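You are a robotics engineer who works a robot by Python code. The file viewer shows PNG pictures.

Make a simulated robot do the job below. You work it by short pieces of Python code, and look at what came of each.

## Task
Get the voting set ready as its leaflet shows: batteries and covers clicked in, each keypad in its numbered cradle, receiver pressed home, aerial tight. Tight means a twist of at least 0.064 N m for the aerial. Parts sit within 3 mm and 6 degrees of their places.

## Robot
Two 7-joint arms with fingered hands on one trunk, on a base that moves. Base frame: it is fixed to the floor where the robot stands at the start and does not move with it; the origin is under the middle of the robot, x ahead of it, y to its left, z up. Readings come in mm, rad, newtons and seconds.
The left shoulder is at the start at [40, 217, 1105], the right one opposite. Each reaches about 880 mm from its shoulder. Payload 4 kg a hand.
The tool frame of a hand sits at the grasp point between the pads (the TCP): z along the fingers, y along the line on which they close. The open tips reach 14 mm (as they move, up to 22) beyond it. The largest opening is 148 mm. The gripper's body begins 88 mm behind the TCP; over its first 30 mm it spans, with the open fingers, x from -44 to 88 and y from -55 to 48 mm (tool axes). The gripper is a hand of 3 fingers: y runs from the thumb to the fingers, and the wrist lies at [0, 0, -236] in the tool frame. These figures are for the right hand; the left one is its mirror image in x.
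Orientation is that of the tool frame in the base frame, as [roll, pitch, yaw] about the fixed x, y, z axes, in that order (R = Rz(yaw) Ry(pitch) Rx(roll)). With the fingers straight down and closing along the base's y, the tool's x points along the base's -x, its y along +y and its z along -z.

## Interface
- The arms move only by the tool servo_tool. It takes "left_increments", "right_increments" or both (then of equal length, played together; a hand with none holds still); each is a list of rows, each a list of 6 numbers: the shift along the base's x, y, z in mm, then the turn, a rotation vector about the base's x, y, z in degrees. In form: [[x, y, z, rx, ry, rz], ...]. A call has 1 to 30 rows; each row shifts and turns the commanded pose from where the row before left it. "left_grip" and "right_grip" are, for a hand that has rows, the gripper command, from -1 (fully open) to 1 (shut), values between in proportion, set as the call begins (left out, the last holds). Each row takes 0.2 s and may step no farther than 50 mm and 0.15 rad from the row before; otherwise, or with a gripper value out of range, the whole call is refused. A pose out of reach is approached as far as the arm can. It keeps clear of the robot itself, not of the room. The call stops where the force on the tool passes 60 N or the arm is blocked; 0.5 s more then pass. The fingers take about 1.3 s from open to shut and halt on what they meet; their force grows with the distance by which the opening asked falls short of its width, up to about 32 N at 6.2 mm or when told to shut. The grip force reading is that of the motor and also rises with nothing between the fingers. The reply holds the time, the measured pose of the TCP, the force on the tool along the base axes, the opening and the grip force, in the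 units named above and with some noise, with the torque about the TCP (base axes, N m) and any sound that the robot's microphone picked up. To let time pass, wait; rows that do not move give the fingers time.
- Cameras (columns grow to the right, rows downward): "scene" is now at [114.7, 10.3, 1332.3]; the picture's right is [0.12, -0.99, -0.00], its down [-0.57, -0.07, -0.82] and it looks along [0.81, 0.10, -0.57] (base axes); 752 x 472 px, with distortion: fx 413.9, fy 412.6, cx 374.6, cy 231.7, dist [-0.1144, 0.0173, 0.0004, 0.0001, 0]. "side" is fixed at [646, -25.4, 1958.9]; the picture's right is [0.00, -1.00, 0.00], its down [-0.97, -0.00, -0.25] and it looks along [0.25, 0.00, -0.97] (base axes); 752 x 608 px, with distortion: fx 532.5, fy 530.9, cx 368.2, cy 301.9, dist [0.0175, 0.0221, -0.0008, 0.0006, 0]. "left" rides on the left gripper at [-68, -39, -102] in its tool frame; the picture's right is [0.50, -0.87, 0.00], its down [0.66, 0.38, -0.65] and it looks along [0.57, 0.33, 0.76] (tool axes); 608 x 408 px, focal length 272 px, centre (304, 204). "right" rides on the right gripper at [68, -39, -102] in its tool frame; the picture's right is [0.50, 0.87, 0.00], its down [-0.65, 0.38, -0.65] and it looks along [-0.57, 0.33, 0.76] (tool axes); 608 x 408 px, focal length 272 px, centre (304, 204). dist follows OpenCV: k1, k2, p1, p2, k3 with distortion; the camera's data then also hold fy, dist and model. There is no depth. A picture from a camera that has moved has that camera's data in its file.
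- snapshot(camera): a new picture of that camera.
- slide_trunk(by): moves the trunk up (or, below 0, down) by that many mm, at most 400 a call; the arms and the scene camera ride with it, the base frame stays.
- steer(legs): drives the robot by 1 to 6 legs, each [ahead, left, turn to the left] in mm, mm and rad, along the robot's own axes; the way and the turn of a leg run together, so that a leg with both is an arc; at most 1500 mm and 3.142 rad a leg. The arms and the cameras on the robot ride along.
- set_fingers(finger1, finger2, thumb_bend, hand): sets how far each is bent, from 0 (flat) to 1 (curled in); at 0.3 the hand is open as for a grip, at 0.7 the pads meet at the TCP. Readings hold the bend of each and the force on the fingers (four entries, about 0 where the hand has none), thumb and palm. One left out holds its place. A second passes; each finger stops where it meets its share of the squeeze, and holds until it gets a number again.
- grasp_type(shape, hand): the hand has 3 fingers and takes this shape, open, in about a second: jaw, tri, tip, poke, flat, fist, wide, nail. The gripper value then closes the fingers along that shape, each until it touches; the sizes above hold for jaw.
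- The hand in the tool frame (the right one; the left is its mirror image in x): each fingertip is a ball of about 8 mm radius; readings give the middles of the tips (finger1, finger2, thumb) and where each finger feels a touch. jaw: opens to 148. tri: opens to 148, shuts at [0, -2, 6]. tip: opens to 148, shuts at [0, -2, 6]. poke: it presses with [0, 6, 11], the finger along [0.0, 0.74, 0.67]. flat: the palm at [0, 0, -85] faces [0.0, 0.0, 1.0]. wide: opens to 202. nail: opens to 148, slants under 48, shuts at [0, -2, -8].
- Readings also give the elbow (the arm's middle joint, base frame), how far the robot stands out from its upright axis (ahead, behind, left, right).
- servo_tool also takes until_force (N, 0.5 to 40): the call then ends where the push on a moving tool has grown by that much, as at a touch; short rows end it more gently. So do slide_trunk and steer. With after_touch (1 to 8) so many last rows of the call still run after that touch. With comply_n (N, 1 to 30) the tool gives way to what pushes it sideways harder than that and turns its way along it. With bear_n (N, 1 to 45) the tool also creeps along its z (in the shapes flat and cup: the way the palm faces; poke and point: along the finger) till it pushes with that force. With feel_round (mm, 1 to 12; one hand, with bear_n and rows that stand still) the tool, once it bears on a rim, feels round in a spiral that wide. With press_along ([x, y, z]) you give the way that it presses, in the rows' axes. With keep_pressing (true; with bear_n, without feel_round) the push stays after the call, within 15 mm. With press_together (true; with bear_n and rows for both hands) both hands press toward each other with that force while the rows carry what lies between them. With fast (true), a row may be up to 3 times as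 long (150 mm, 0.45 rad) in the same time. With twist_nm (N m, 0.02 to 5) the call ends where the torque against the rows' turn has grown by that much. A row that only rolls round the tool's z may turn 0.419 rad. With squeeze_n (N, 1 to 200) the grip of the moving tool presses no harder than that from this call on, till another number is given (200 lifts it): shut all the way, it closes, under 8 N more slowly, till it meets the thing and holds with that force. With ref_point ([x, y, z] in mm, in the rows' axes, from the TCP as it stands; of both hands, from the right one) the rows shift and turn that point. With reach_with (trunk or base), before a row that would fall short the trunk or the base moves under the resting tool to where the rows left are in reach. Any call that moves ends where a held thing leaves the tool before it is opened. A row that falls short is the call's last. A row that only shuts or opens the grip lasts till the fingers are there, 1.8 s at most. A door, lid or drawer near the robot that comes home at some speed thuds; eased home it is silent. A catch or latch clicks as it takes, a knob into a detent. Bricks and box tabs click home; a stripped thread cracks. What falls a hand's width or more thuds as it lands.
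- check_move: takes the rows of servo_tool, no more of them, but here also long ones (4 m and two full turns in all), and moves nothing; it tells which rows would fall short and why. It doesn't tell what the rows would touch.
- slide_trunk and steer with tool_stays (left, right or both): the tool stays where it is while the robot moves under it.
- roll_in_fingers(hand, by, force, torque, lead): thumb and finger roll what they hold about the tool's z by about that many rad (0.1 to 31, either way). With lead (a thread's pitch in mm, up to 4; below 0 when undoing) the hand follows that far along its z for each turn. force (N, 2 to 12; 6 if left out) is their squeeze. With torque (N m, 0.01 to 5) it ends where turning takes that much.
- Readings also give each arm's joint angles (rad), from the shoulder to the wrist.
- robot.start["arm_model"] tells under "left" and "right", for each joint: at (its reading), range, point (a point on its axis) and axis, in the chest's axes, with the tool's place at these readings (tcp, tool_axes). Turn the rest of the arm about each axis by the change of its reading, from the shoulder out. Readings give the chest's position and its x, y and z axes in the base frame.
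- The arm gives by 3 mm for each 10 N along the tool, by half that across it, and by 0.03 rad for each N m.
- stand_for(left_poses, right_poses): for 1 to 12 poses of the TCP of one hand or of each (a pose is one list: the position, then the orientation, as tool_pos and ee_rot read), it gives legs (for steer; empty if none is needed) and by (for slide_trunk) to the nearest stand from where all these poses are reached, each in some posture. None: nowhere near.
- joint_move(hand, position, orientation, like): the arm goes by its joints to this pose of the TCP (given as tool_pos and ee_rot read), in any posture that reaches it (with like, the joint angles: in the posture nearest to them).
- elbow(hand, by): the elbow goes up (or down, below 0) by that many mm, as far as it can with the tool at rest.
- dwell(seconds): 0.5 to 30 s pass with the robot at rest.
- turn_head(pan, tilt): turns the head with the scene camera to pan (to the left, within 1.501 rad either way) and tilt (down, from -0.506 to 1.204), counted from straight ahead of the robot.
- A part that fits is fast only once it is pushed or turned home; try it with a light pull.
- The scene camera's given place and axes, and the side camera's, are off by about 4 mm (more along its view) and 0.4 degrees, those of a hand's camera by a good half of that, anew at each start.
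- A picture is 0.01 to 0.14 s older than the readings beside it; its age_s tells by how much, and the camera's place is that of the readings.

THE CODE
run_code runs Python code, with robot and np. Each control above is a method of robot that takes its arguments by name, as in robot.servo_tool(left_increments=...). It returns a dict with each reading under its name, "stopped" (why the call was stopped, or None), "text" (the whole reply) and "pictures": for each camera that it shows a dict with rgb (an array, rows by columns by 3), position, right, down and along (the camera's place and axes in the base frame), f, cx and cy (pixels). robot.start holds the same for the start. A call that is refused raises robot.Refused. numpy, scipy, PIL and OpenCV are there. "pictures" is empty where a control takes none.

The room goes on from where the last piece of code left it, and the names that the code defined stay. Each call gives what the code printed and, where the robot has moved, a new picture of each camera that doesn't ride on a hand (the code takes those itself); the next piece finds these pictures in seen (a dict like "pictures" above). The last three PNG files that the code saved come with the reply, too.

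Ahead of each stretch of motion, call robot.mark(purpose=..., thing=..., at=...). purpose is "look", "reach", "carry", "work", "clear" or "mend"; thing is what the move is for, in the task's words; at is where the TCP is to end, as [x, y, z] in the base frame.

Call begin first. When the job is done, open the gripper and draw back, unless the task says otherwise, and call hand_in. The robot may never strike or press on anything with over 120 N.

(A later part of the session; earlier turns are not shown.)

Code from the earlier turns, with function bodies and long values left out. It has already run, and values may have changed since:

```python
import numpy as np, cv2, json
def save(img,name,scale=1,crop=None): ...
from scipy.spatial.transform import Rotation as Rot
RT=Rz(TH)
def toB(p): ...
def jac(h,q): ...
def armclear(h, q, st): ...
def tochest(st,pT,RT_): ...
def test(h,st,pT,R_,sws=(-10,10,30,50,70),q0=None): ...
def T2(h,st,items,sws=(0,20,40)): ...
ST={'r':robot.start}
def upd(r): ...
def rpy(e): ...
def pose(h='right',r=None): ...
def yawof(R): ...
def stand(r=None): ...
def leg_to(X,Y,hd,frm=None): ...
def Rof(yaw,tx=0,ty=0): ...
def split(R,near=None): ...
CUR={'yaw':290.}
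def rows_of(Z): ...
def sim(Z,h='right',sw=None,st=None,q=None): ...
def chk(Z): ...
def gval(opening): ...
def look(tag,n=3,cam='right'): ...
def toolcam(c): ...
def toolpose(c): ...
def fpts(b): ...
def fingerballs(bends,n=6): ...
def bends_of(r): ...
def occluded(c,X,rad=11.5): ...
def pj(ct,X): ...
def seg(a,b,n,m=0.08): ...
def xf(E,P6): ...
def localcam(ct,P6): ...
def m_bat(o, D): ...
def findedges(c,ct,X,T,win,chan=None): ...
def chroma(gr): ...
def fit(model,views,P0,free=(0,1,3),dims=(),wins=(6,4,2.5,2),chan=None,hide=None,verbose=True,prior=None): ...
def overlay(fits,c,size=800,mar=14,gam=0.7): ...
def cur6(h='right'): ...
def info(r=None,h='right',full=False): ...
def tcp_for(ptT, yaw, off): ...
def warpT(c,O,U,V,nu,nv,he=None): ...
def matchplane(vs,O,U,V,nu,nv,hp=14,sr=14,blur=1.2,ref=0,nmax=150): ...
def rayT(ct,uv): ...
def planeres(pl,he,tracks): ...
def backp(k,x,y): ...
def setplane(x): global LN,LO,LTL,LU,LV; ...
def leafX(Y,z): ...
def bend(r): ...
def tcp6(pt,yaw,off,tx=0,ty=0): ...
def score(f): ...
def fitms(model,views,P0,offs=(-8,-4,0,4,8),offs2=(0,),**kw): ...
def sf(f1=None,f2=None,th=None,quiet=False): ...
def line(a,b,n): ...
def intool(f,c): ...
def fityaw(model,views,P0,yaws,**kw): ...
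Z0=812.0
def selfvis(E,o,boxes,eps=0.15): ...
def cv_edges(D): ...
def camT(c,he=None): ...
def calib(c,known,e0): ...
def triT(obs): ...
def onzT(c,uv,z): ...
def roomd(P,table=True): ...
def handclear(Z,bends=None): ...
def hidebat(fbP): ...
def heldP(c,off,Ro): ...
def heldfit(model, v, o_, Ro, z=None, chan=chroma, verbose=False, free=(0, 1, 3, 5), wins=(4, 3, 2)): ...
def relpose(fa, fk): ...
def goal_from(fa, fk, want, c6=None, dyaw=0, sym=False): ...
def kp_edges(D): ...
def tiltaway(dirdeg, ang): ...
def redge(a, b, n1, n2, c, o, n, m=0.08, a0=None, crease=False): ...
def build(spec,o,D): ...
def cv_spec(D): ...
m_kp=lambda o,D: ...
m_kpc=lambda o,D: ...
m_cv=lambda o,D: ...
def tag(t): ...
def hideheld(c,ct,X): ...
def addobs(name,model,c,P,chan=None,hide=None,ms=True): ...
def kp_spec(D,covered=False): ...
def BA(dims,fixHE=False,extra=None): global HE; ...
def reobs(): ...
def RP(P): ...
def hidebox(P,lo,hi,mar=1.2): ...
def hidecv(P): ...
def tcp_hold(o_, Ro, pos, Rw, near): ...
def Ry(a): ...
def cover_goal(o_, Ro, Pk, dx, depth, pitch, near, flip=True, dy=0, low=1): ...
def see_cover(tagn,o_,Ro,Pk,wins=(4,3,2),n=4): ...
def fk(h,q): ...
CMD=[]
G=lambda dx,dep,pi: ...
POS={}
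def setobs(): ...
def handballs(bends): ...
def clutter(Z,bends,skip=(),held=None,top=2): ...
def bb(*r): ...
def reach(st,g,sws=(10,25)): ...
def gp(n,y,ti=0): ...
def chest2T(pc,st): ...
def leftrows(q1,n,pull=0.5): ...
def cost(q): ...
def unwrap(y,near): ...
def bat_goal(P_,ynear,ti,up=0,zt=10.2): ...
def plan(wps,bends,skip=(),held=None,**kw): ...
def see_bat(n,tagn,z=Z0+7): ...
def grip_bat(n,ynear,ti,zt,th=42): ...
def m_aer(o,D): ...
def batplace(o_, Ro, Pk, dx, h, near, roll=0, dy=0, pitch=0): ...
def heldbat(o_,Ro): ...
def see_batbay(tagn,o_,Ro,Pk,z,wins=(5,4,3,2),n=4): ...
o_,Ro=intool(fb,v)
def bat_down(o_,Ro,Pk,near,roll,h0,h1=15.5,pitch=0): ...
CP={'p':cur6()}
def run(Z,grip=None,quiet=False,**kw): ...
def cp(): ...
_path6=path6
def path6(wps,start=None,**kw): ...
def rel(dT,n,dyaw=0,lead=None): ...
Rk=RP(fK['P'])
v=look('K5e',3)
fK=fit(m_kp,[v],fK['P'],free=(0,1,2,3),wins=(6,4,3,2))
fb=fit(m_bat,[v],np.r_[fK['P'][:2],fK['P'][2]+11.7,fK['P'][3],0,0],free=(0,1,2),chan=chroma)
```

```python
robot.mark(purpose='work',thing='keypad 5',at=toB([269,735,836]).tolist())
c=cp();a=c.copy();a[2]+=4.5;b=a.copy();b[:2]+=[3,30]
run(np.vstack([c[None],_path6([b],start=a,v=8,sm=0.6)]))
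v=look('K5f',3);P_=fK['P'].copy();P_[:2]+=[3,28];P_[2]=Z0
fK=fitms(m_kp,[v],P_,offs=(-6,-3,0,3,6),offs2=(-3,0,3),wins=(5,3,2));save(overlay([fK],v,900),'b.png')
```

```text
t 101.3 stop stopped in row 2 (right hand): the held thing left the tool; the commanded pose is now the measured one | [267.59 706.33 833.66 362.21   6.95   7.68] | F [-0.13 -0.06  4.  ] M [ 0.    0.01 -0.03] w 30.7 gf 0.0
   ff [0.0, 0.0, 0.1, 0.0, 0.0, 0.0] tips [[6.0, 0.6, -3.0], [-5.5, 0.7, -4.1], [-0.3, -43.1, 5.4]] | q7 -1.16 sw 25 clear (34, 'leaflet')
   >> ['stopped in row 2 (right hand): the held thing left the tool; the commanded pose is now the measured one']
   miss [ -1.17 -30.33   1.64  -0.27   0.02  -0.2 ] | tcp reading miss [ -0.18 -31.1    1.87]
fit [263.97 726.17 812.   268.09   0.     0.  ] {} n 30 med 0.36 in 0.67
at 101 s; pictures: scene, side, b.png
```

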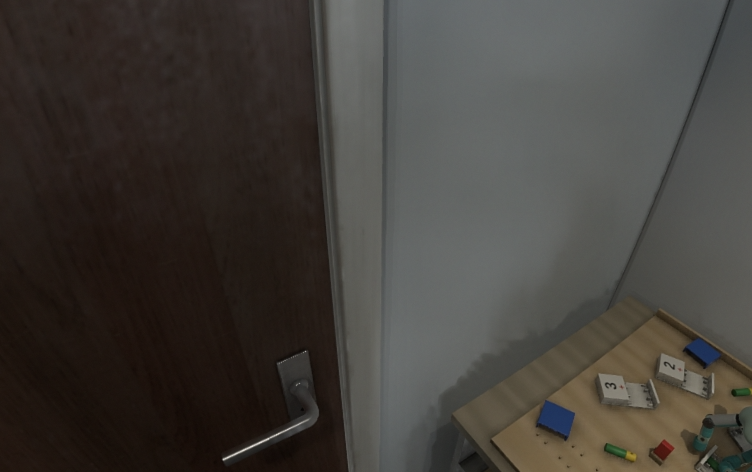

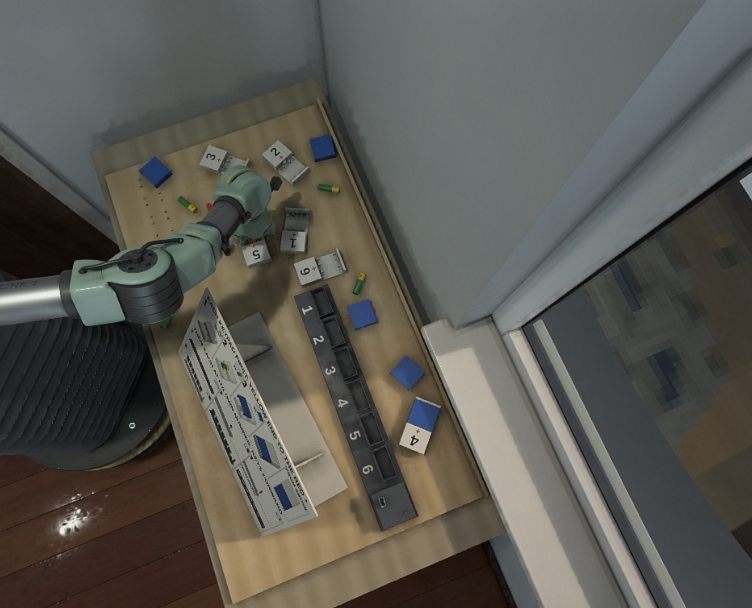

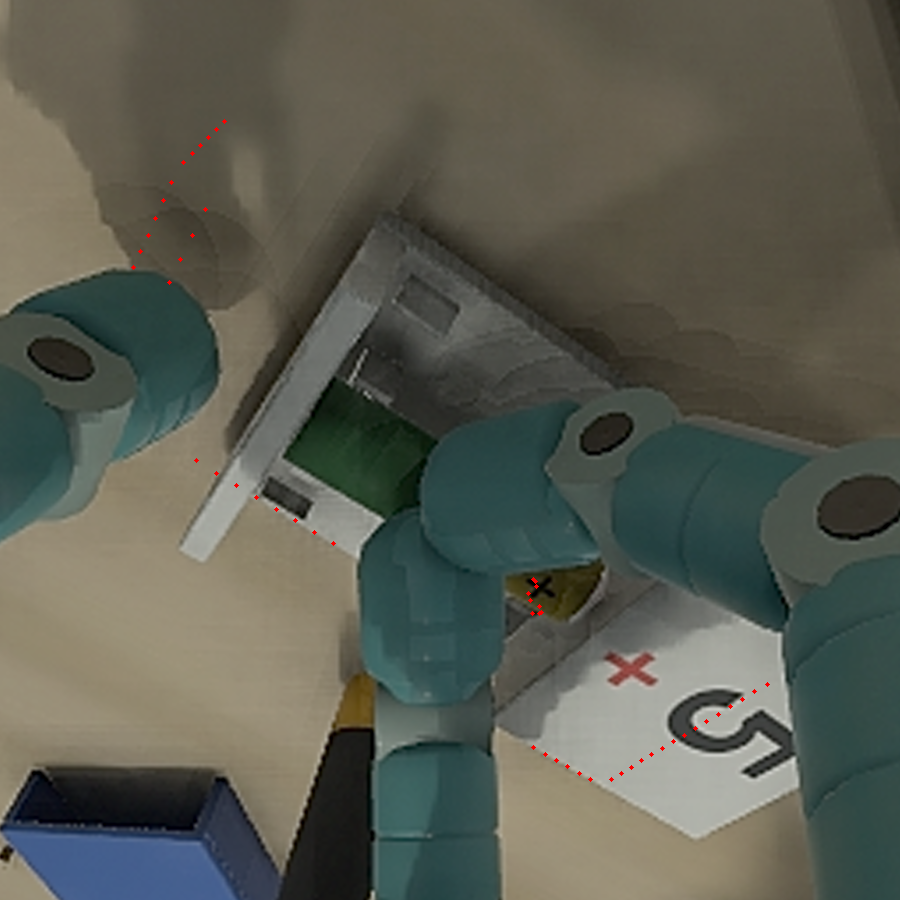

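```python
c=cp();b=c.copy();b[:2]+=[3,30];b[2]-=0.5
run(path6([b],v=8,sm=0.6))
v=look('K5g',3);P_=POS['K5'].copy();P_[:2]=[266.5,733];P_[2]=Z0
fK=fitms(m_kp,[v],P_,offs=(-6,-3,0,3,6),offs2=(-3,0,3),wins=(5,3,2));save(overlay([fK],v,900),'b.png')
```

```text
t 102.9 stop None | [269.98 735.86 833.31 362.27   7.11   7.64] | F [-0.35 -1.15  4.7 ] M [-0.03 -0.01 -0.01] w 30.9 gf 0.1
   ff [0.0, 0.1, 0.1, 0.0, 0.1, 0.1] tips [[5.7, 2.4, -3.3], [-5.0, 1.1, -5.0], [-0.3, -43.1, 5.4]] | q7 -1.15 sw 24 clear (48, 'leaflet')
   miss [-1.1  -0.09  1.23  0.06  0.16 -0.04] | tcp reading miss [-0.28  1.19  2.52]
fit [263.69 731.01 812.   268.74   0.     0.  ] {} n 108 med 0.11 in 0.93
at 103 s; pictures: scene, side, b.png
```

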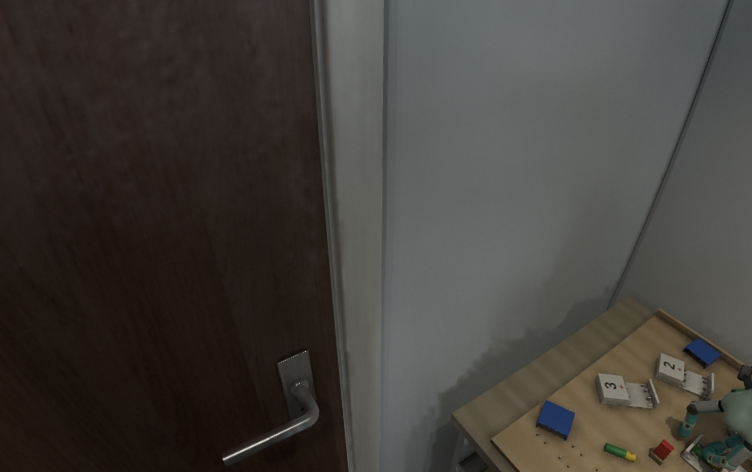

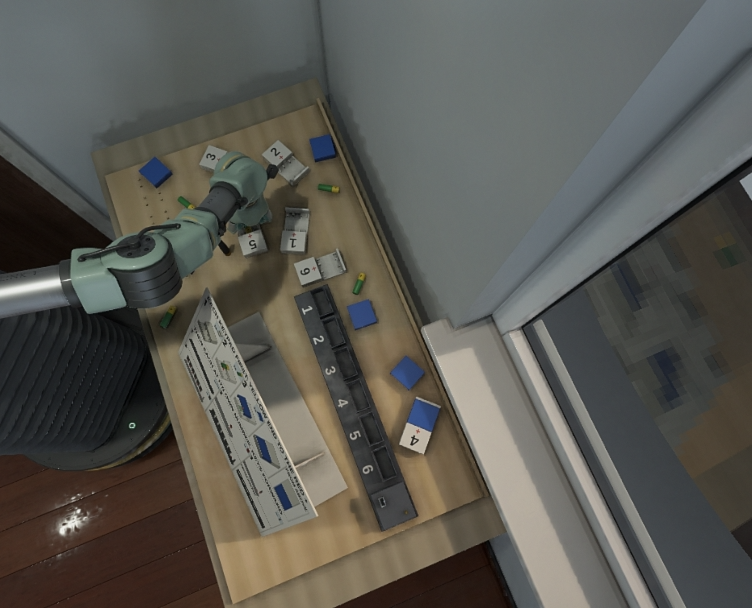

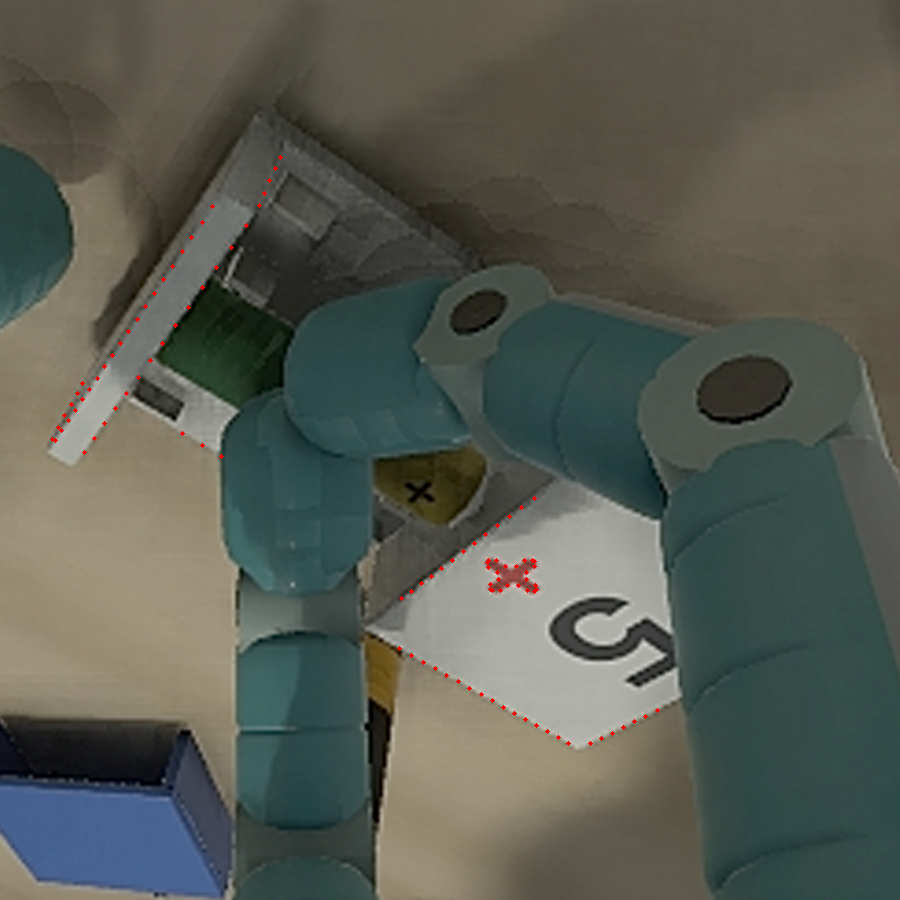

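```python
POS['K5']=fK['P'].copy();setobs()
def cov_goal(P_,ynear,ti=6,up=0):
    y=min((unwrap(P_[3]+d,ynear) for d in(-90,90)),key=lambda a:abs(a-ynear));g=tcp6([P_[0],P_[1],Z0+11.5],y,[0,19,6],*tiltaway(y-90,ti));g[2]+=up;return g
robot.mark(purpose='clear',thing='keypad 5',at=toB([272,737,870]).tolist())
c=cp();run(path6([np.r_[c[0]+2,c[1]+1,868,c[3:]]],v=20,sm=0.5),quiet=True)
g=cov_goal(POS['C4'],493,6,30);print(g,clutter([cov_goal(POS['C4'],493)],bb(46,46,46),('C4',),None,3))
robot.mark(purpose='reach',thing='cover',at=toB(cov_goal(POS['C4'],493)[:3]).tolist())
Z=plan([[276,738,965,375,3,3],[190,725,975,435,0,0],np.r_[102,696,950,485,g[4:]],g],bb(46,46,46),('K5',))
```

```text
[ 99.96 690.74 861.45 493.04  -4.1    4.38] [('aerial', 28.5, 0, 23), ('B2', 38.6, 0, 50), ('K5', 73.4, 0, 27)]
  sim sw=None: rows 21 maxerr 0.0 minclear 65 leaflet @row 0; end q [ 1.58  1.24 -2.2   1.97 -2.09  1.26 -2.58] sw 26 q7 range -2.58..-1.14
  clutter [('aerial', 12.2, 0, 23), ('C4', 17.8, 20, 35), ('K1', 33.7, 0, 17)]
  check: every row is in reach
at 104 s; pictures: scene, side
```

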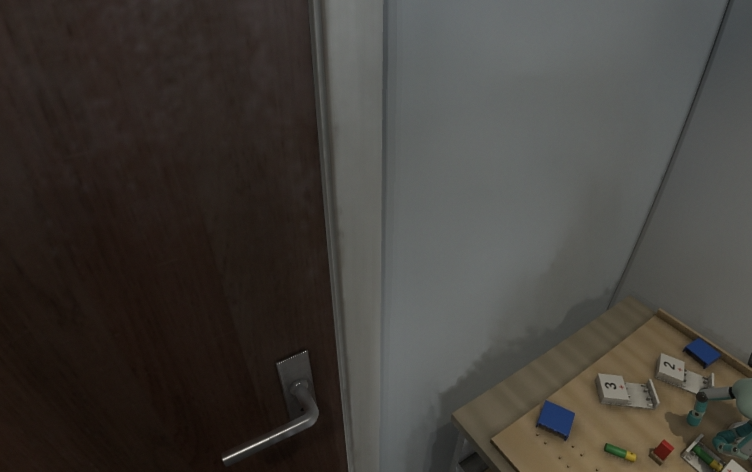

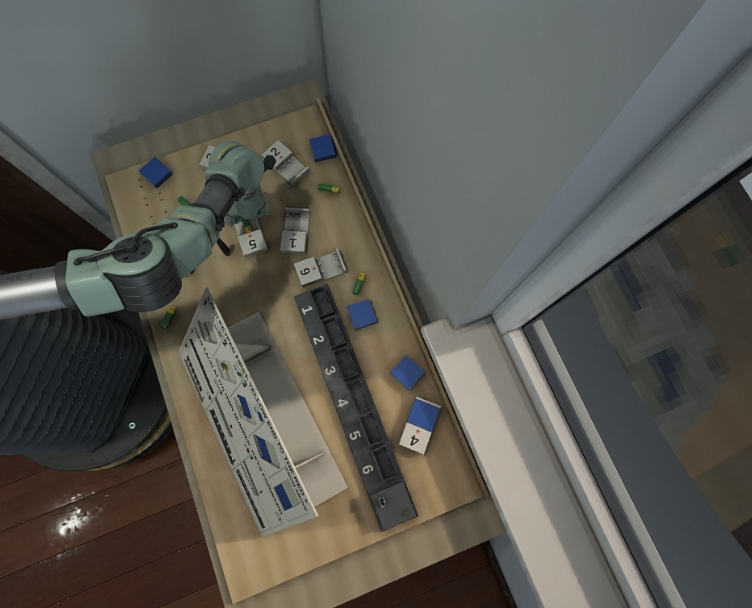

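```python
def see_cov(n,tagn):
    v=look(tagn,3);P_=POS[n].copy();P_[2]=Z0;f=fitms(m_cv,[v],P_,offs=(-3,0,3),offs2=(-3,0,3),wins=(4,3,2),chan=chroma);f2=fit(m_cv,[v],f['P'],free=(0,1,2,3,4,5),chan=chroma,wins=(2,),verbose=False)
    print('   free',f2['P'],'in tool',intool(f,v)[0],'score',round(score(f)));POS[n]=f['P'].copy();return v,f
def grip_cov(n,ynear,ti=6):
    g=cov_goal(POS[n],ynear,ti);run(path6([g],v=12,sm=0.6),squeeze_n=32)
    v,f=see_cov(n,n+'b');o_,Ro=intool(f,v)
    if 'right_touch' in ST['r']['text'] or abs(o_[0])>3:print('CHECK');return v,f
    r=upd(robot.set_fingers(hand='right',finger1=0.9,finger2=0.9));info()
    v=look(n+'g',3);best=None
    for dy in(-10,-7,-4):
        for pi in(0,5):
            R1=Rot.from_euler('x',pi,degrees=True).as_matrix()
            for sg in(R1,R1.T):
                fc=fit(m_cv,[v],heldP(v,o_*[0,1,1]+[0.4,dy,-1],sg@Ro),free=(0,1,2,3,4,5),chan=chroma,wins=(5,3,2),verbose=False);s_=score(fc)
                if best is None or s_>best[0]:best=(s_,fc)
    fc=fit(m_cv,[v],best[1]['P'],free=(0,1,2,3,4,5),chan=chroma,wins=(2,));print('   held',*intool(fc,v));return v,fc
run(Z,grip=gval(76))
v,f=see_cov('C4','C4a');save(v['rgb'],'a.png',2)
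if score(f)>40 and np.linalg.norm(f['P'][:2]-[113.3,703.2])<5:
    v,fc=grip_cov('C4',493);save(overlay(fc,v,800,30),'b.png')
```

```text
t 108.5 stop None | [ 99.53 690.   862.33 493.13  -4.14   4.5 ] | F [ 0.18  0.47 -0.3 ] M [-0.01 -0.01  0.  ] w 75.4 gf 0.1
   ff [0.0, 0.0, 0.0, 0.0, 0.0, 0.0] tips [[39.7, 22.2, 6.3], [-39.4, 22.4, 4.6], [0.2, -46.5, 6.4]] | q7 -2.58 sw 26 clear (82, 'leaflet')
   miss [-0.43 -0.75  0.88  0.09 -0.04  0.11] | tcp reading miss [0.21 0.12 0.15]
fit [112.13 701.62 812.    42.7    0.     0.  ] {} n 68 med 0.26 in 0.59
   free [110.69 702.48 814.37  42.9   -0.29  -0.13] in tool [-0.18 22.4  48.22] score 42
t 109.8 stop None | [ 97.9  688.94 831.33 492.59  -4.06   4.87] | F [ 0.11 -0.26  0.6 ] M [ 0.    0.03 -0.03] w 75.4 gf 0.1
   ff [0.0, 0.0, 0.0, 0.0, 0.0, 0.0] tips [[39.7, 22.2, 6.3], [-39.4, 22.4, 4.6], [0.2, -46.5, 6.4]] | q7 -2.54 sw 29 clear (69, 'leaflet')
   miss [-0.8  -0.29 -0.12 -0.11  0.01  0.46] | tcp reading miss [-0.79 -0.27  0.05]
fit [110.13 702.3  812.    43.11   0.     0.  ] {} n 68 med 0.23 in 0.90
   free [110.65 702.13 811.21  42.66  -0.22   0.07] in tool [ 1.47 20.06 17.23] score 65
t 110.9 stop None | [ 97.71 688.99 831.43 492.62  -4.05   4.86] | F [ 0.06 -0.13 -0.4 ] M [ 0.03 -0.01  0.03] w 51.4 gf 12.5
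   ff [12.8, 12.4, 0.1, 0.1, 0.0, 0.1] tips [[30.5, 13.0, 6.2], [-33.5, 10.9, 6.8], [0.2, -46.5, 6.4]] | q7 -2.54 sw 29 clear (69, 'leaflet')
   >> ['right_mean force: [0.17, 0.16, -0.14]', 'right_touch: [[25.4, 13.0, 6.0], [-29.6, 12.9, 6.8], -]']
fit [105.99 695.39 813.56  41.3    0.98   4.32] {} n 62 med 0.1 in 0.95
   held [-0.99 12.33 16.61] [[-0.02  1.   -0.01]
 [ 1.    0.02 -0.04]
 [-0.03 -0.01 -1.  ]]
at 111 s; pictures: scene, side, a.png, b.png
```

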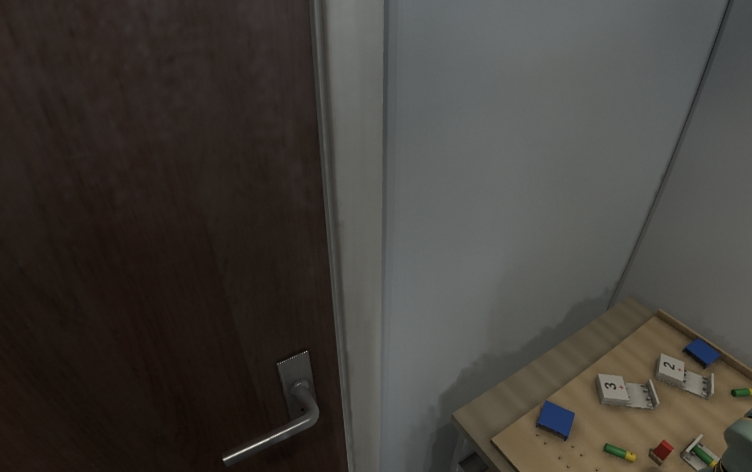

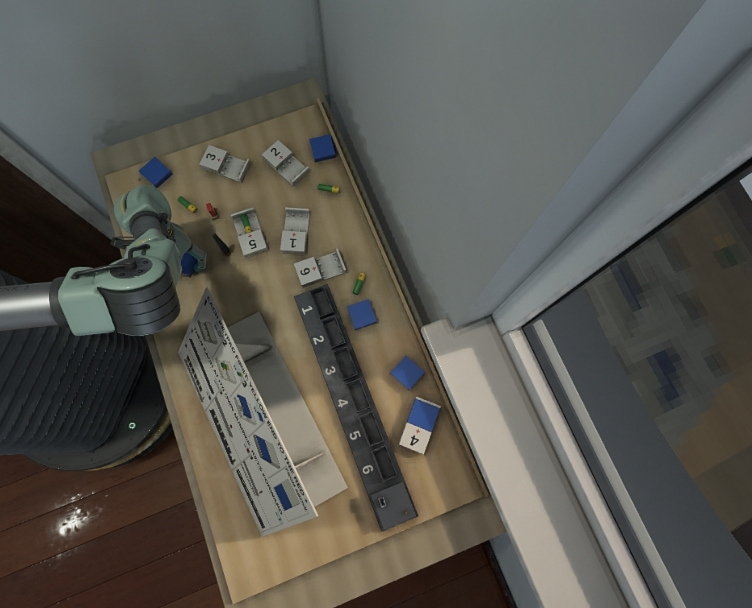

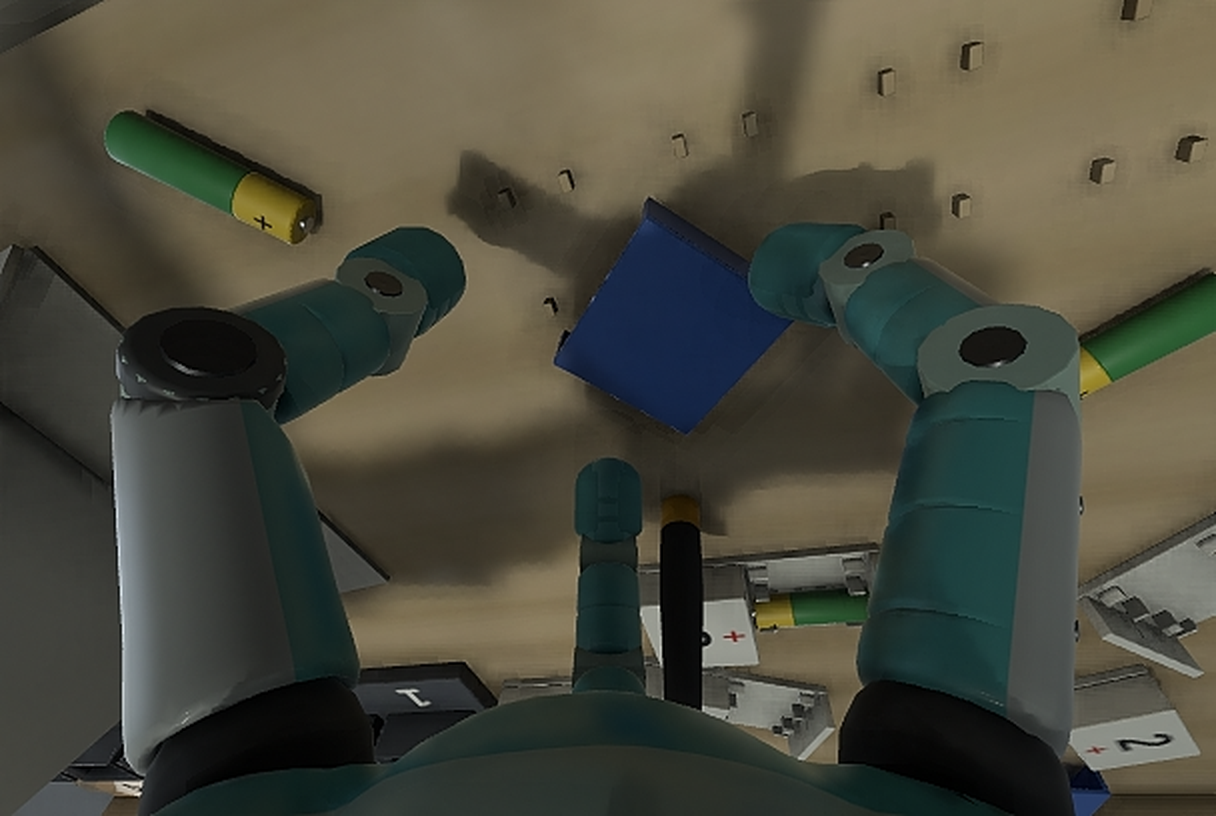

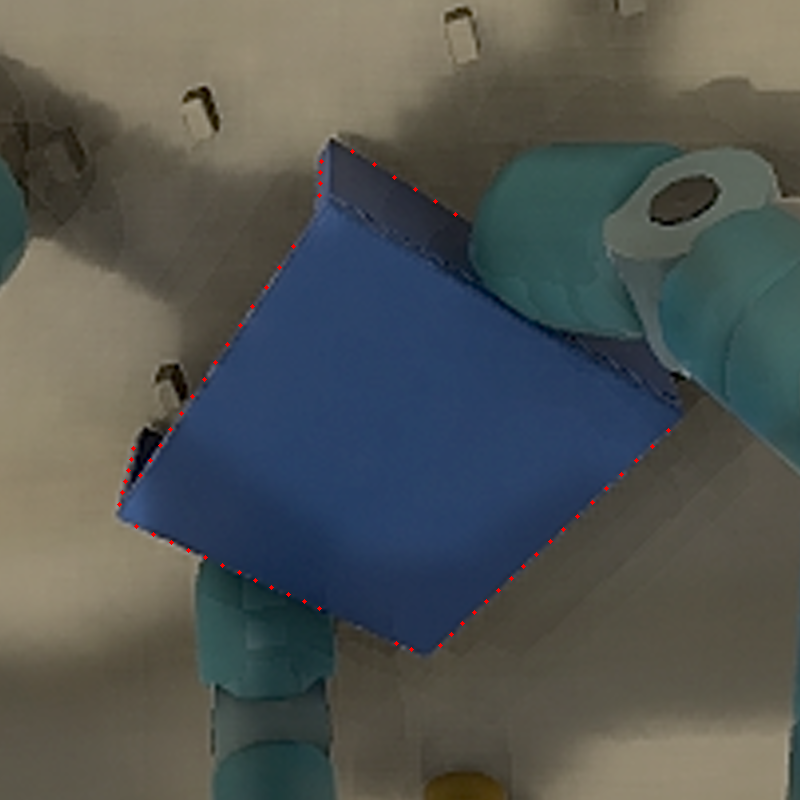

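```python
o_,Ro=intool(fc,v);print(o_,Ro)
POS.pop('C4',None);setobs()
Pk=POS['K5'].copy()
for fl in(False,True):
    print(fl,cover_goal(o_,Ro,Pk,-2.5,-9,6,358,fl))
print(stand(),ST['r']['right_joint angles'],bends_of(ST['r']))
save(overlay(fc,v),'a.png');save(v['rgb'],'b.png',1.5)
```

```text
[-0.99 12.33 16.61] [[-0.02  1.   -0.01]
 [ 1.    0.02 -0.04]
 [-0.03 -0.01 -1.  ]]
False [264.89 742.82 863.8  360.09   8.02   0.64]
True [262.49 719.47 861.34 180.01   3.98  -0.9 ]
(np.float64(-425.3084351864162), np.float64(679.2597272131802), np.float64(51.47477854465653), np.float64(1268.5)) [1.491, 1.222, -2.19, 1.941, -2.107, 1.178, -2.538] [0.57 0.56 0.49]
at 111 s; pictures: a.png, b.png
```

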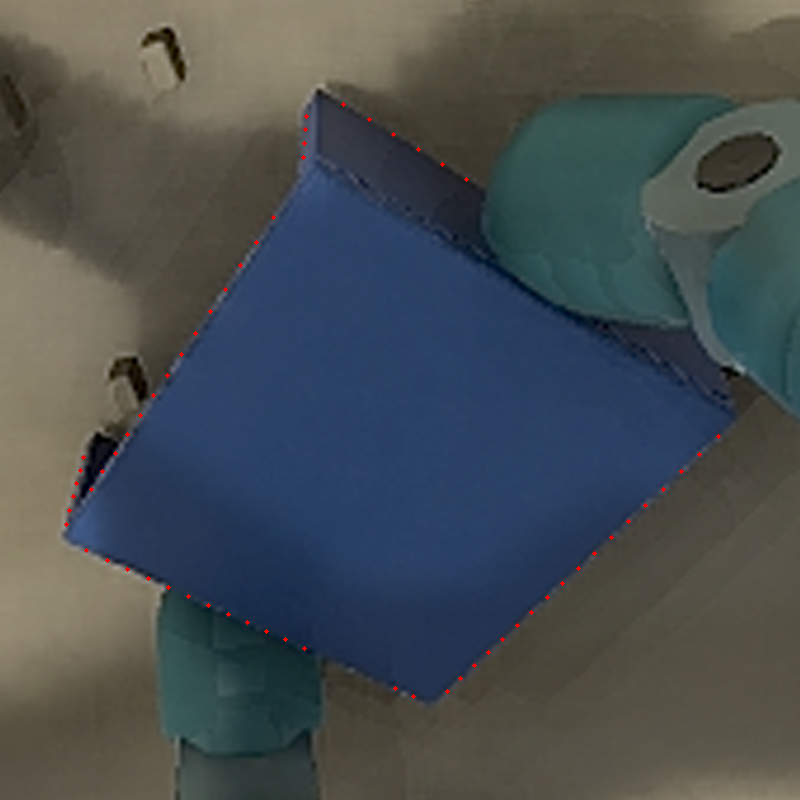

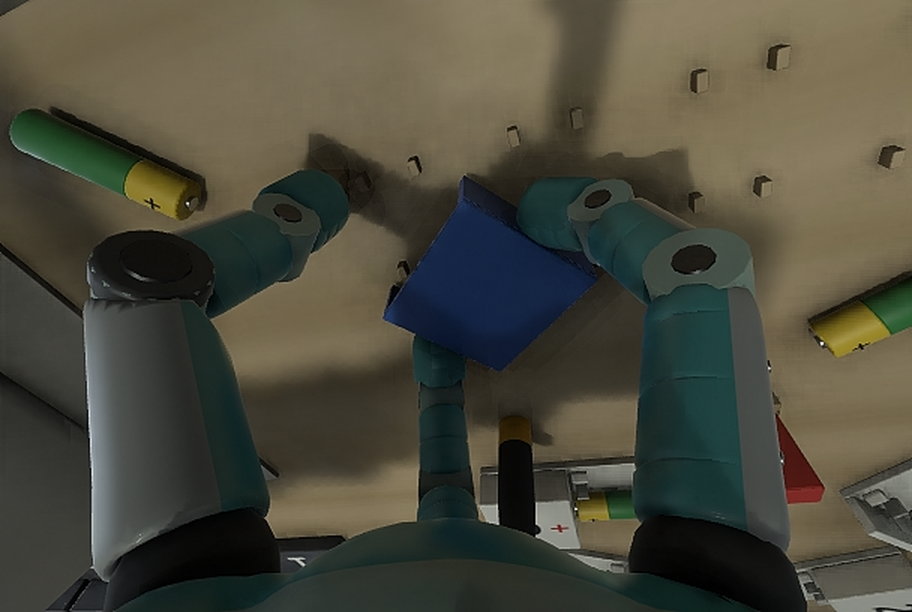

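```python
def heldcv(o_,Ro):
    pts_=np.array([[x,y,z] for x in(-21,0,21) for y in(-22,0,22) for z in(4,13)],float)
    return (o_+pts_@Ro.T,[5.0]*len(pts_))
c6=cp();g=cover_goal(o_,Ro,Pk,-2.5,-9,6,358,False)
w1=c6.copy();w1[2]+=45
wps=[w1,[115,695,965,470,-2,3],[225,735,972,395,4,1],[g[0],g[1],935,g[3],g[4],g[5]],g+[0,0,22,0,0,0],g]
Z=plan(wps,bends_of(ST['r']),skip=(),held=heldcv(o_,Ro));print(len(Z))
print(clutter(Z[1:],bends_of(ST['r']),('K5',),heldcv(o_,Ro),6))
```

```text
sim sw=None: rows 22 maxerr 0.0 minclear 60 leaflet @row 21; end q [ 1.38  1.15 -1.89  1.34 -1.74  1.12 -0.84] sw 22 q7 range -2.56..-0.84
  clutter [('aerial', 8.2, 19, 23), ('K5', 8.4, 21, 78), ('receiver', 31.4, 19, 66)]
  check: every row is in reach
23
[('aerial', 8.2, 19, 23), ('receiver', 31.4, 19, 66), ('B2', 37.5, 0, 52), ('K1', 46.3, 21, 11), ('K3', 54.1, 21, 53), ('B4', 88.2, 0, 83)]
at 111 s; pictures: scene, side
```

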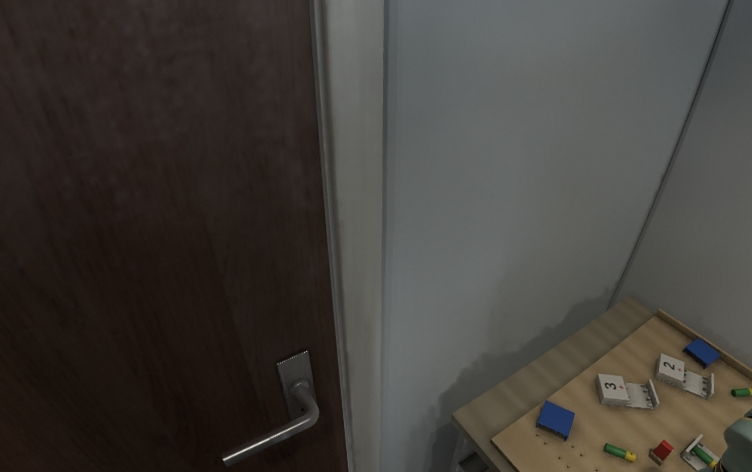

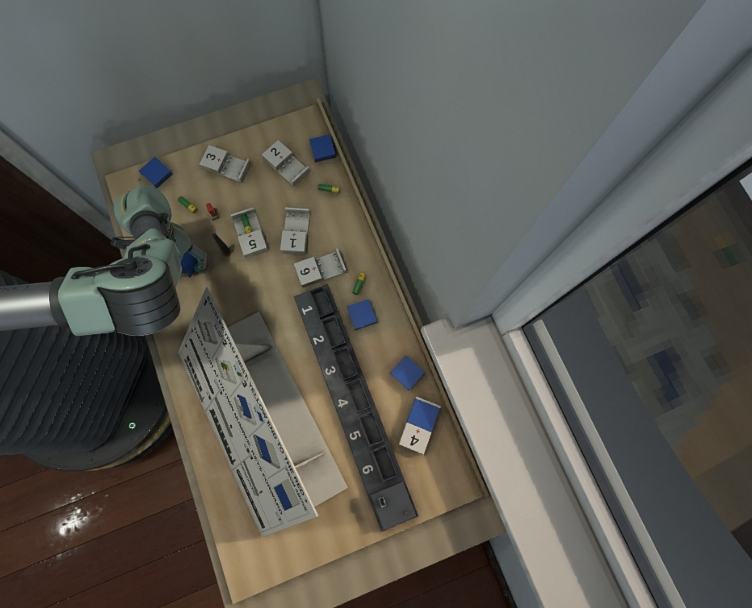

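```python
B,rad=handballs(bends_of(ST['r']));print(B[23],rad[23])
for a in[(-2.5,-9,6),(-1,3,6),(1.4,4.5,0),(1.4,17,0)]:
    gg=cover_goal(o_,Ro,Pk,*a,358,False);print(a,gg,clutter([gg],bends_of(ST['r']),('K5',),None,2),clutter([gg],bb(46,46,47),('K5',),None,2))
for i,z in enumerate(Z[12:]):print(z,clutter([z],bends_of(ST['r']),('K5',),None,1))
```

```text
[-48.08  27.76 -40.54] 9.5
(-2.5, -9, 6) [264.89 742.82 863.8  360.09   8.02   0.64] [('aerial', 8.3, 0, 23), ('receiver', 39.2, 0, 35)] [('aerial', 6.3, 0, 23), ('K1', 39.1, 0, 16)]
(-1, 3, 6) [264.86 741.32 851.8  360.09   8.02   0.64] [('aerial', 6.9, 0, 23), ('K1', 39.0, 0, 11)] [('aerial', 4.9, 0, 23), ('K1', 32.7, 0, 13)]
(1.4, 4.5, 0) [264.85 740.9  846.52 360.05   2.02   0.77] [('aerial', 10.2, 0, 23), ('K1', 37.8, 0, 11)] [('aerial', 8.4, 0, 23), ('K1', 31.5, 0, 13)]
(1.4, 17, 0) [264.85 740.9  834.02 360.05   2.02   0.77] [('aerial', 10.2, 0, 23), ('K1', 33.6, 0, 10)] [('aerial', 8.4, 0, 23), ('K1', 26.6, 0, 11)]
[194.85 724.04 970.08 415.56   2.36   1.55] [('aerial', 23.5, 0, 35)]
[206.94 728.43 970.81 407.31   3.02   1.33] [('aerial', 23.8, 0, 35)]
[218.79 732.59 970.7  399.06   3.7    1.12] [('aerial', 24.1, 0, 35)]
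[229.52 735.7  966.68 390.82   4.51   0.97] [('aerial', 21.9, 0, 35)]
[239.17 737.77 958.82 382.6    5.43   0.87] [('aerial', 18.8, 0, 35)]
[248.56 739.62 950.09 374.38   6.37   0.79] [('aerial', 18.3, 0, 33)]
[257.49 741.37 939.7  366.57   7.27   0.71] [('aerial', 17.2, 0, 29)]
[263.35 742.52 918.5  361.44   7.86   0.66] [('aerial', 14.3, 0, 27)]
[264.81 742.8  886.07 360.17   8.01   0.64] [('aerial', 8.2, 0, 23)]
[264.89 742.82 867.07 360.09   8.02   0.64] [('aerial', 8.3, 0, 23)]
[264.89 742.82 863.8  360.09   8.02   0.64] [('aerial', 8.3, 0, 23)]
at 111 s; pictures: none, as the robot has not moved
```

```python
robot.mark(purpose='carry',thing='cover for keypad 5',at=toB(g[:3]).tolist())
run(Z)
v,fc,fK=see_cover('C4h',o_,Ro,Pk)
save(overlay([fc,fK],v),'a.png');save(v['rgb'],'b.png',1.5)
```

```text
t 115.7 stop None | [265.5  741.65 865.87 360.05   7.86   0.5 ] | F [ 0.39 -0.37  0.6 ] M [-0.01 -0.04  0.04] w 51.6 gf 13.3
   ff [12.9, 12.9, 0.1, 0.1, 0.1, 0.0] tips [[30.5, 13.0, 6.2], [-33.5, 10.9, 6.8], [0.2, -46.5, 6.4]] | q7 -0.84 sw 21 clear (62, 'leaflet')
   >> ['right_touch: [[25.6, 13.1, 6.0], [-28.9, 12.4, 7.1], -]']
   miss [ 0.6  -1.16  2.07 -0.04 -0.16 -0.15] | tcp reading miss [ 2.72 -2.59  2.6 ]
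fit [264.21 731.68 847.66 -91.69  -0.38   6.65] {} n 62 med 0.1 in 0.94
fit [261.79 732.02 813.27 268.96   0.     0.  ] {} n 68 med 0.17 in 0.72
  cover in keypad: centre [ 0.3   2.42 34.39] roll/pitch/yaw [-0.38  6.65 -0.64] | head edge [25.47  2.14 31.45] | in tool [-1.15 12.37 16.69]
at 116 s; pictures: scene, side, a.png, b.png
```

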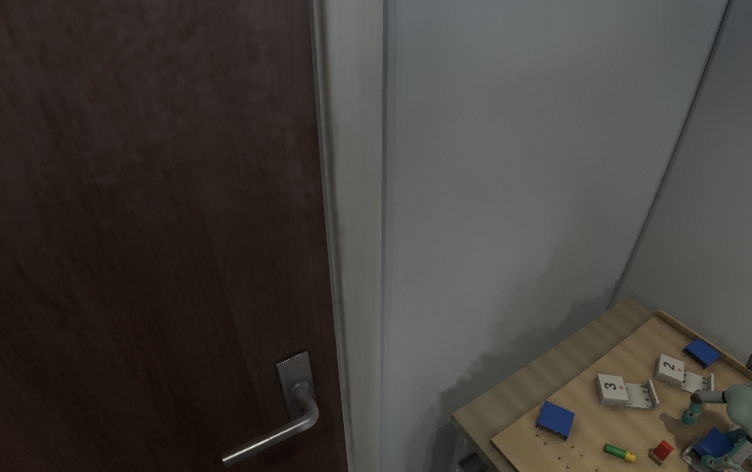

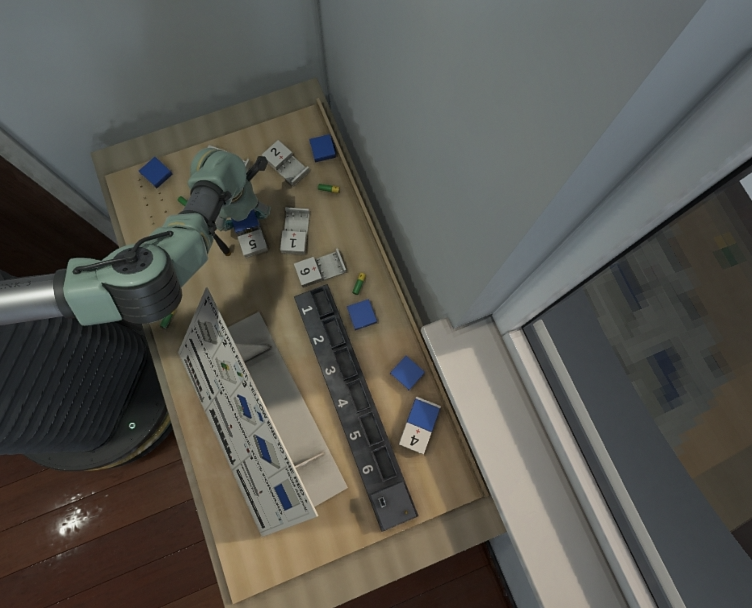

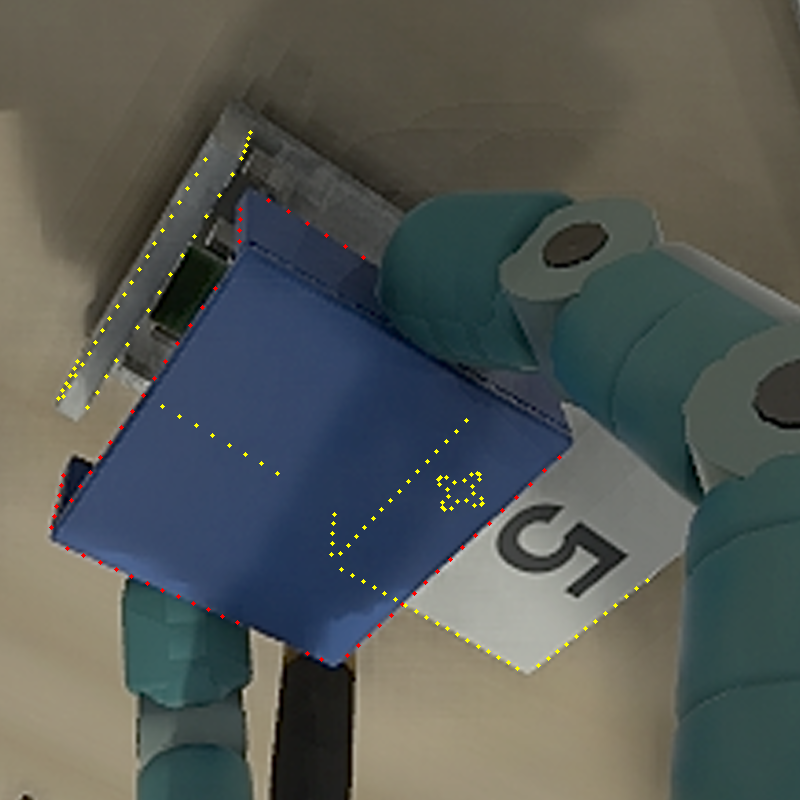

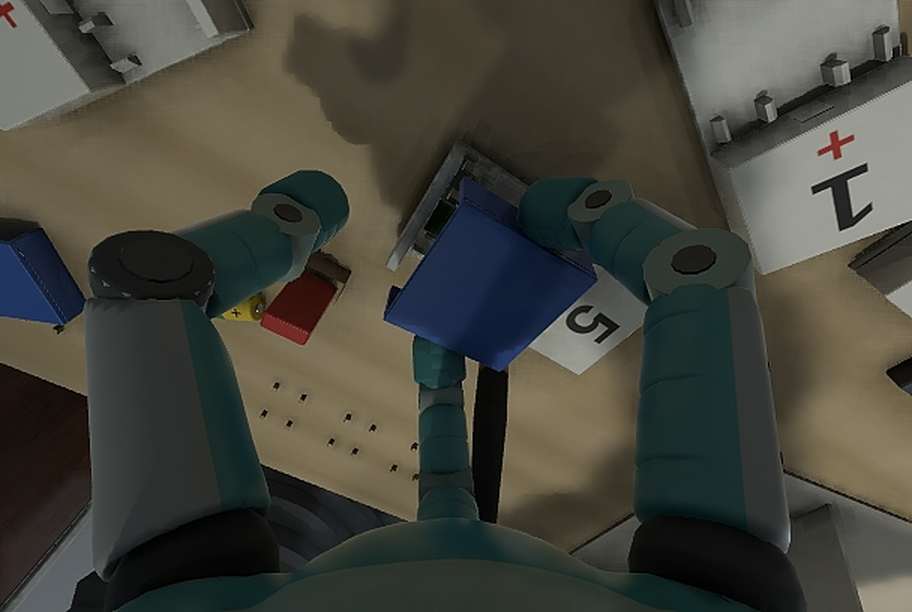

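```python
v=look('C4h2',6)
fc=fit(m_cv,[v],heldP(v,o_,Ro),free=(0,1,2,3,4,5),chan=chroma,wins=(3,2))
print(toolpose(v)[0],pose()[0])
for dz in(0,):
  for d in(-2,0,2):
    P_=Pk.copy();P_[0]+=d
    fK=fit(m_kp,[v],P_,free=(0,1,3),hide=hidecv(fc['P']),wins=(3,2,1.5));print(relpose(fc,fK),score(fK))
    fK2=fit(m_kp,[v],fK['P'],free=(0,1,2,3),hide=hidecv(fc['P']),wins=(2,1.5));print('   ',relpose(fc,fK2),score(fK2))
save(overlay([fK],v,1000),'a.png')
```

```text
fit [264.21 731.68 847.66 -91.69  -0.38   6.65] {} n 62 med 0.1 in 0.94
[265.5  741.65 865.87] [267.61 740.23 866.4 ]
fit [260.38 731.57 812.   269.47   0.     0.  ] {} n 69 med 0.42 in 0.61
[-0.15  3.83 35.66 -1.16 -0.38  6.65] 45.187294
fit [261.87 732.07 813.35 268.94   0.     0.  ] {} n 68 med 0.15 in 0.82
    [ 0.35  2.35 34.31 -0.63 -0.38  6.65] 54.445446
fit [260.88 731.94 812.   268.96   0.     0.  ] {} n 68 med 0.34 in 0.63
[ 0.2   3.33 35.66 -0.65 -0.38  6.65] 40.42627
fit [261.92 732.08 813.37 268.89   0.     0.  ] {} n 68 med 0.14 in 0.85
    [ 0.36  2.3  34.29 -0.59 -0.38  6.65] 55.035133
fit [262.82 731.97 812.   269.19   0.     0.  ] {} n 57 med 0.33 in 0.60
[ 0.27  1.39 35.66 -0.89 -0.38  6.65] 28.615604
fit [262.9  732.04 813.35 269.11   0.     0.  ] {} n 60 med 0.21 in 0.80
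    [ 0.33  1.31 34.31 -0.8  -0.38  6.65] 44.43916
at 116 s; pictures: a.png
```

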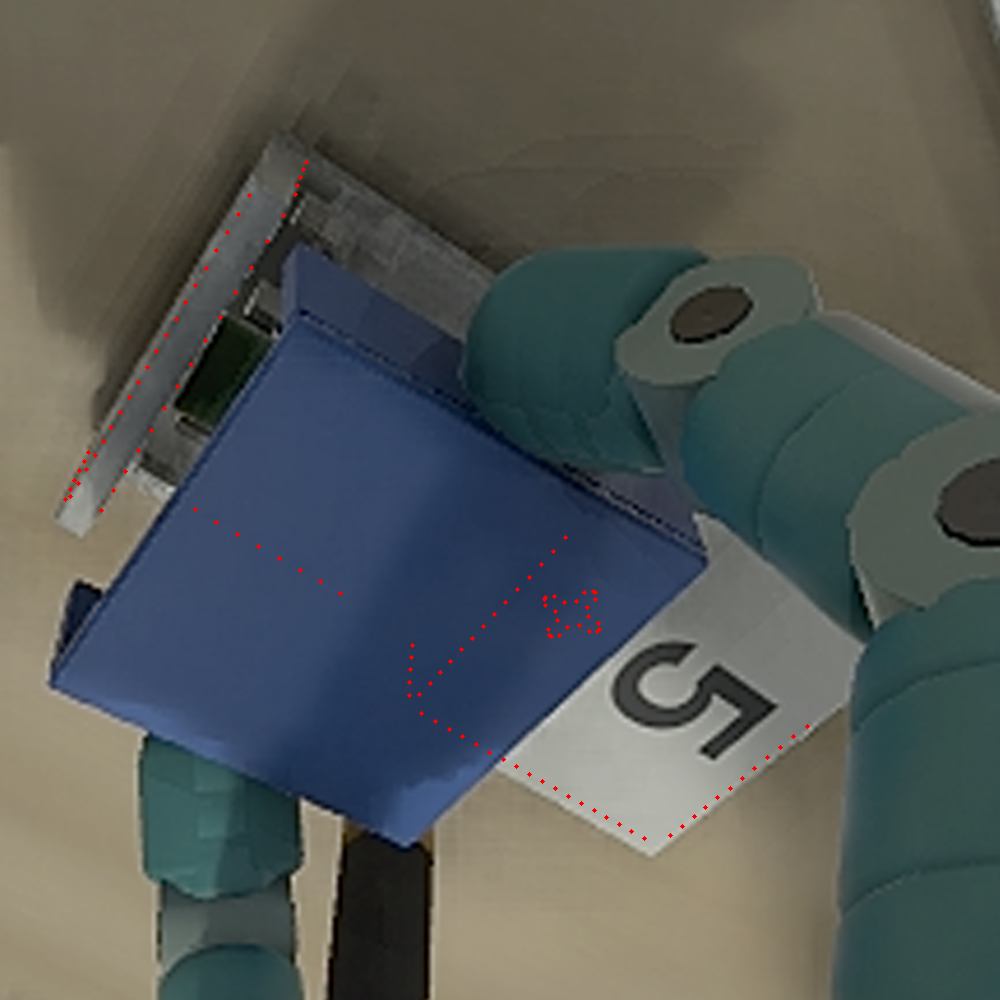

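```python
o_,Ro=intool(fc,v)
G=lambda dx,de,pi,dy=0:cover_goal(o_,Ro,Pk,dx,de,pi,358,False,dy)
g=G(-2.3,1.5,6)
robot.mark(purpose='carry',thing='cover for keypad 5',at=toB(G(1.4,8,0)[:3]).tolist())
run(line(cp(),g,4),until_force=4)
v,fc,fK=see_cover('C4d',o_,Ro,Pk,wins=(3,2,1.5))
save(overlay([fc,fK],v),'a.png')
```

```text
t 117.1 stop None | [264.03 741.71 855.41 360.62   7.57   0.25] | F [0.13 0.59 0.4 ] M [-0.02  0.01  0.04] w 51.6 gf 12.8
   ff [12.9, 13.0, 0.0, 0.0, 0.0, 0.0] tips [[30.5, 13.0, 6.2], [-33.5, 10.9, 6.8], [0.2, -46.5, 6.4]] | q7 -0.82 sw 22 clear (57, 'leaflet')
   >> ['right_touch: [[25.2, 13.8, 6.2], [-28.8, 12.9, 7.0], -]']
   miss [-0.79 -1.2   2.16  0.16  0.37  0.06] | tcp reading miss [-0.47 -1.4   2.35]
fit [263.07 731.69 837.36 -90.98   0.09   6.4 ] {} n 62 med 0.12 in 0.92
fit [263.51 731.21 813.4  268.71   0.     0.  ] {} n 55 med 0.12 in 0.85
  cover in keypad: centre [-0.47 -0.46 23.96] roll/pitch/yaw [0.09 6.4  0.31] | head edge [24.72 -0.32 21.13] | in tool [-1.02 12.3  16.57]
at 117 s; pictures: scene, side, a.png
```

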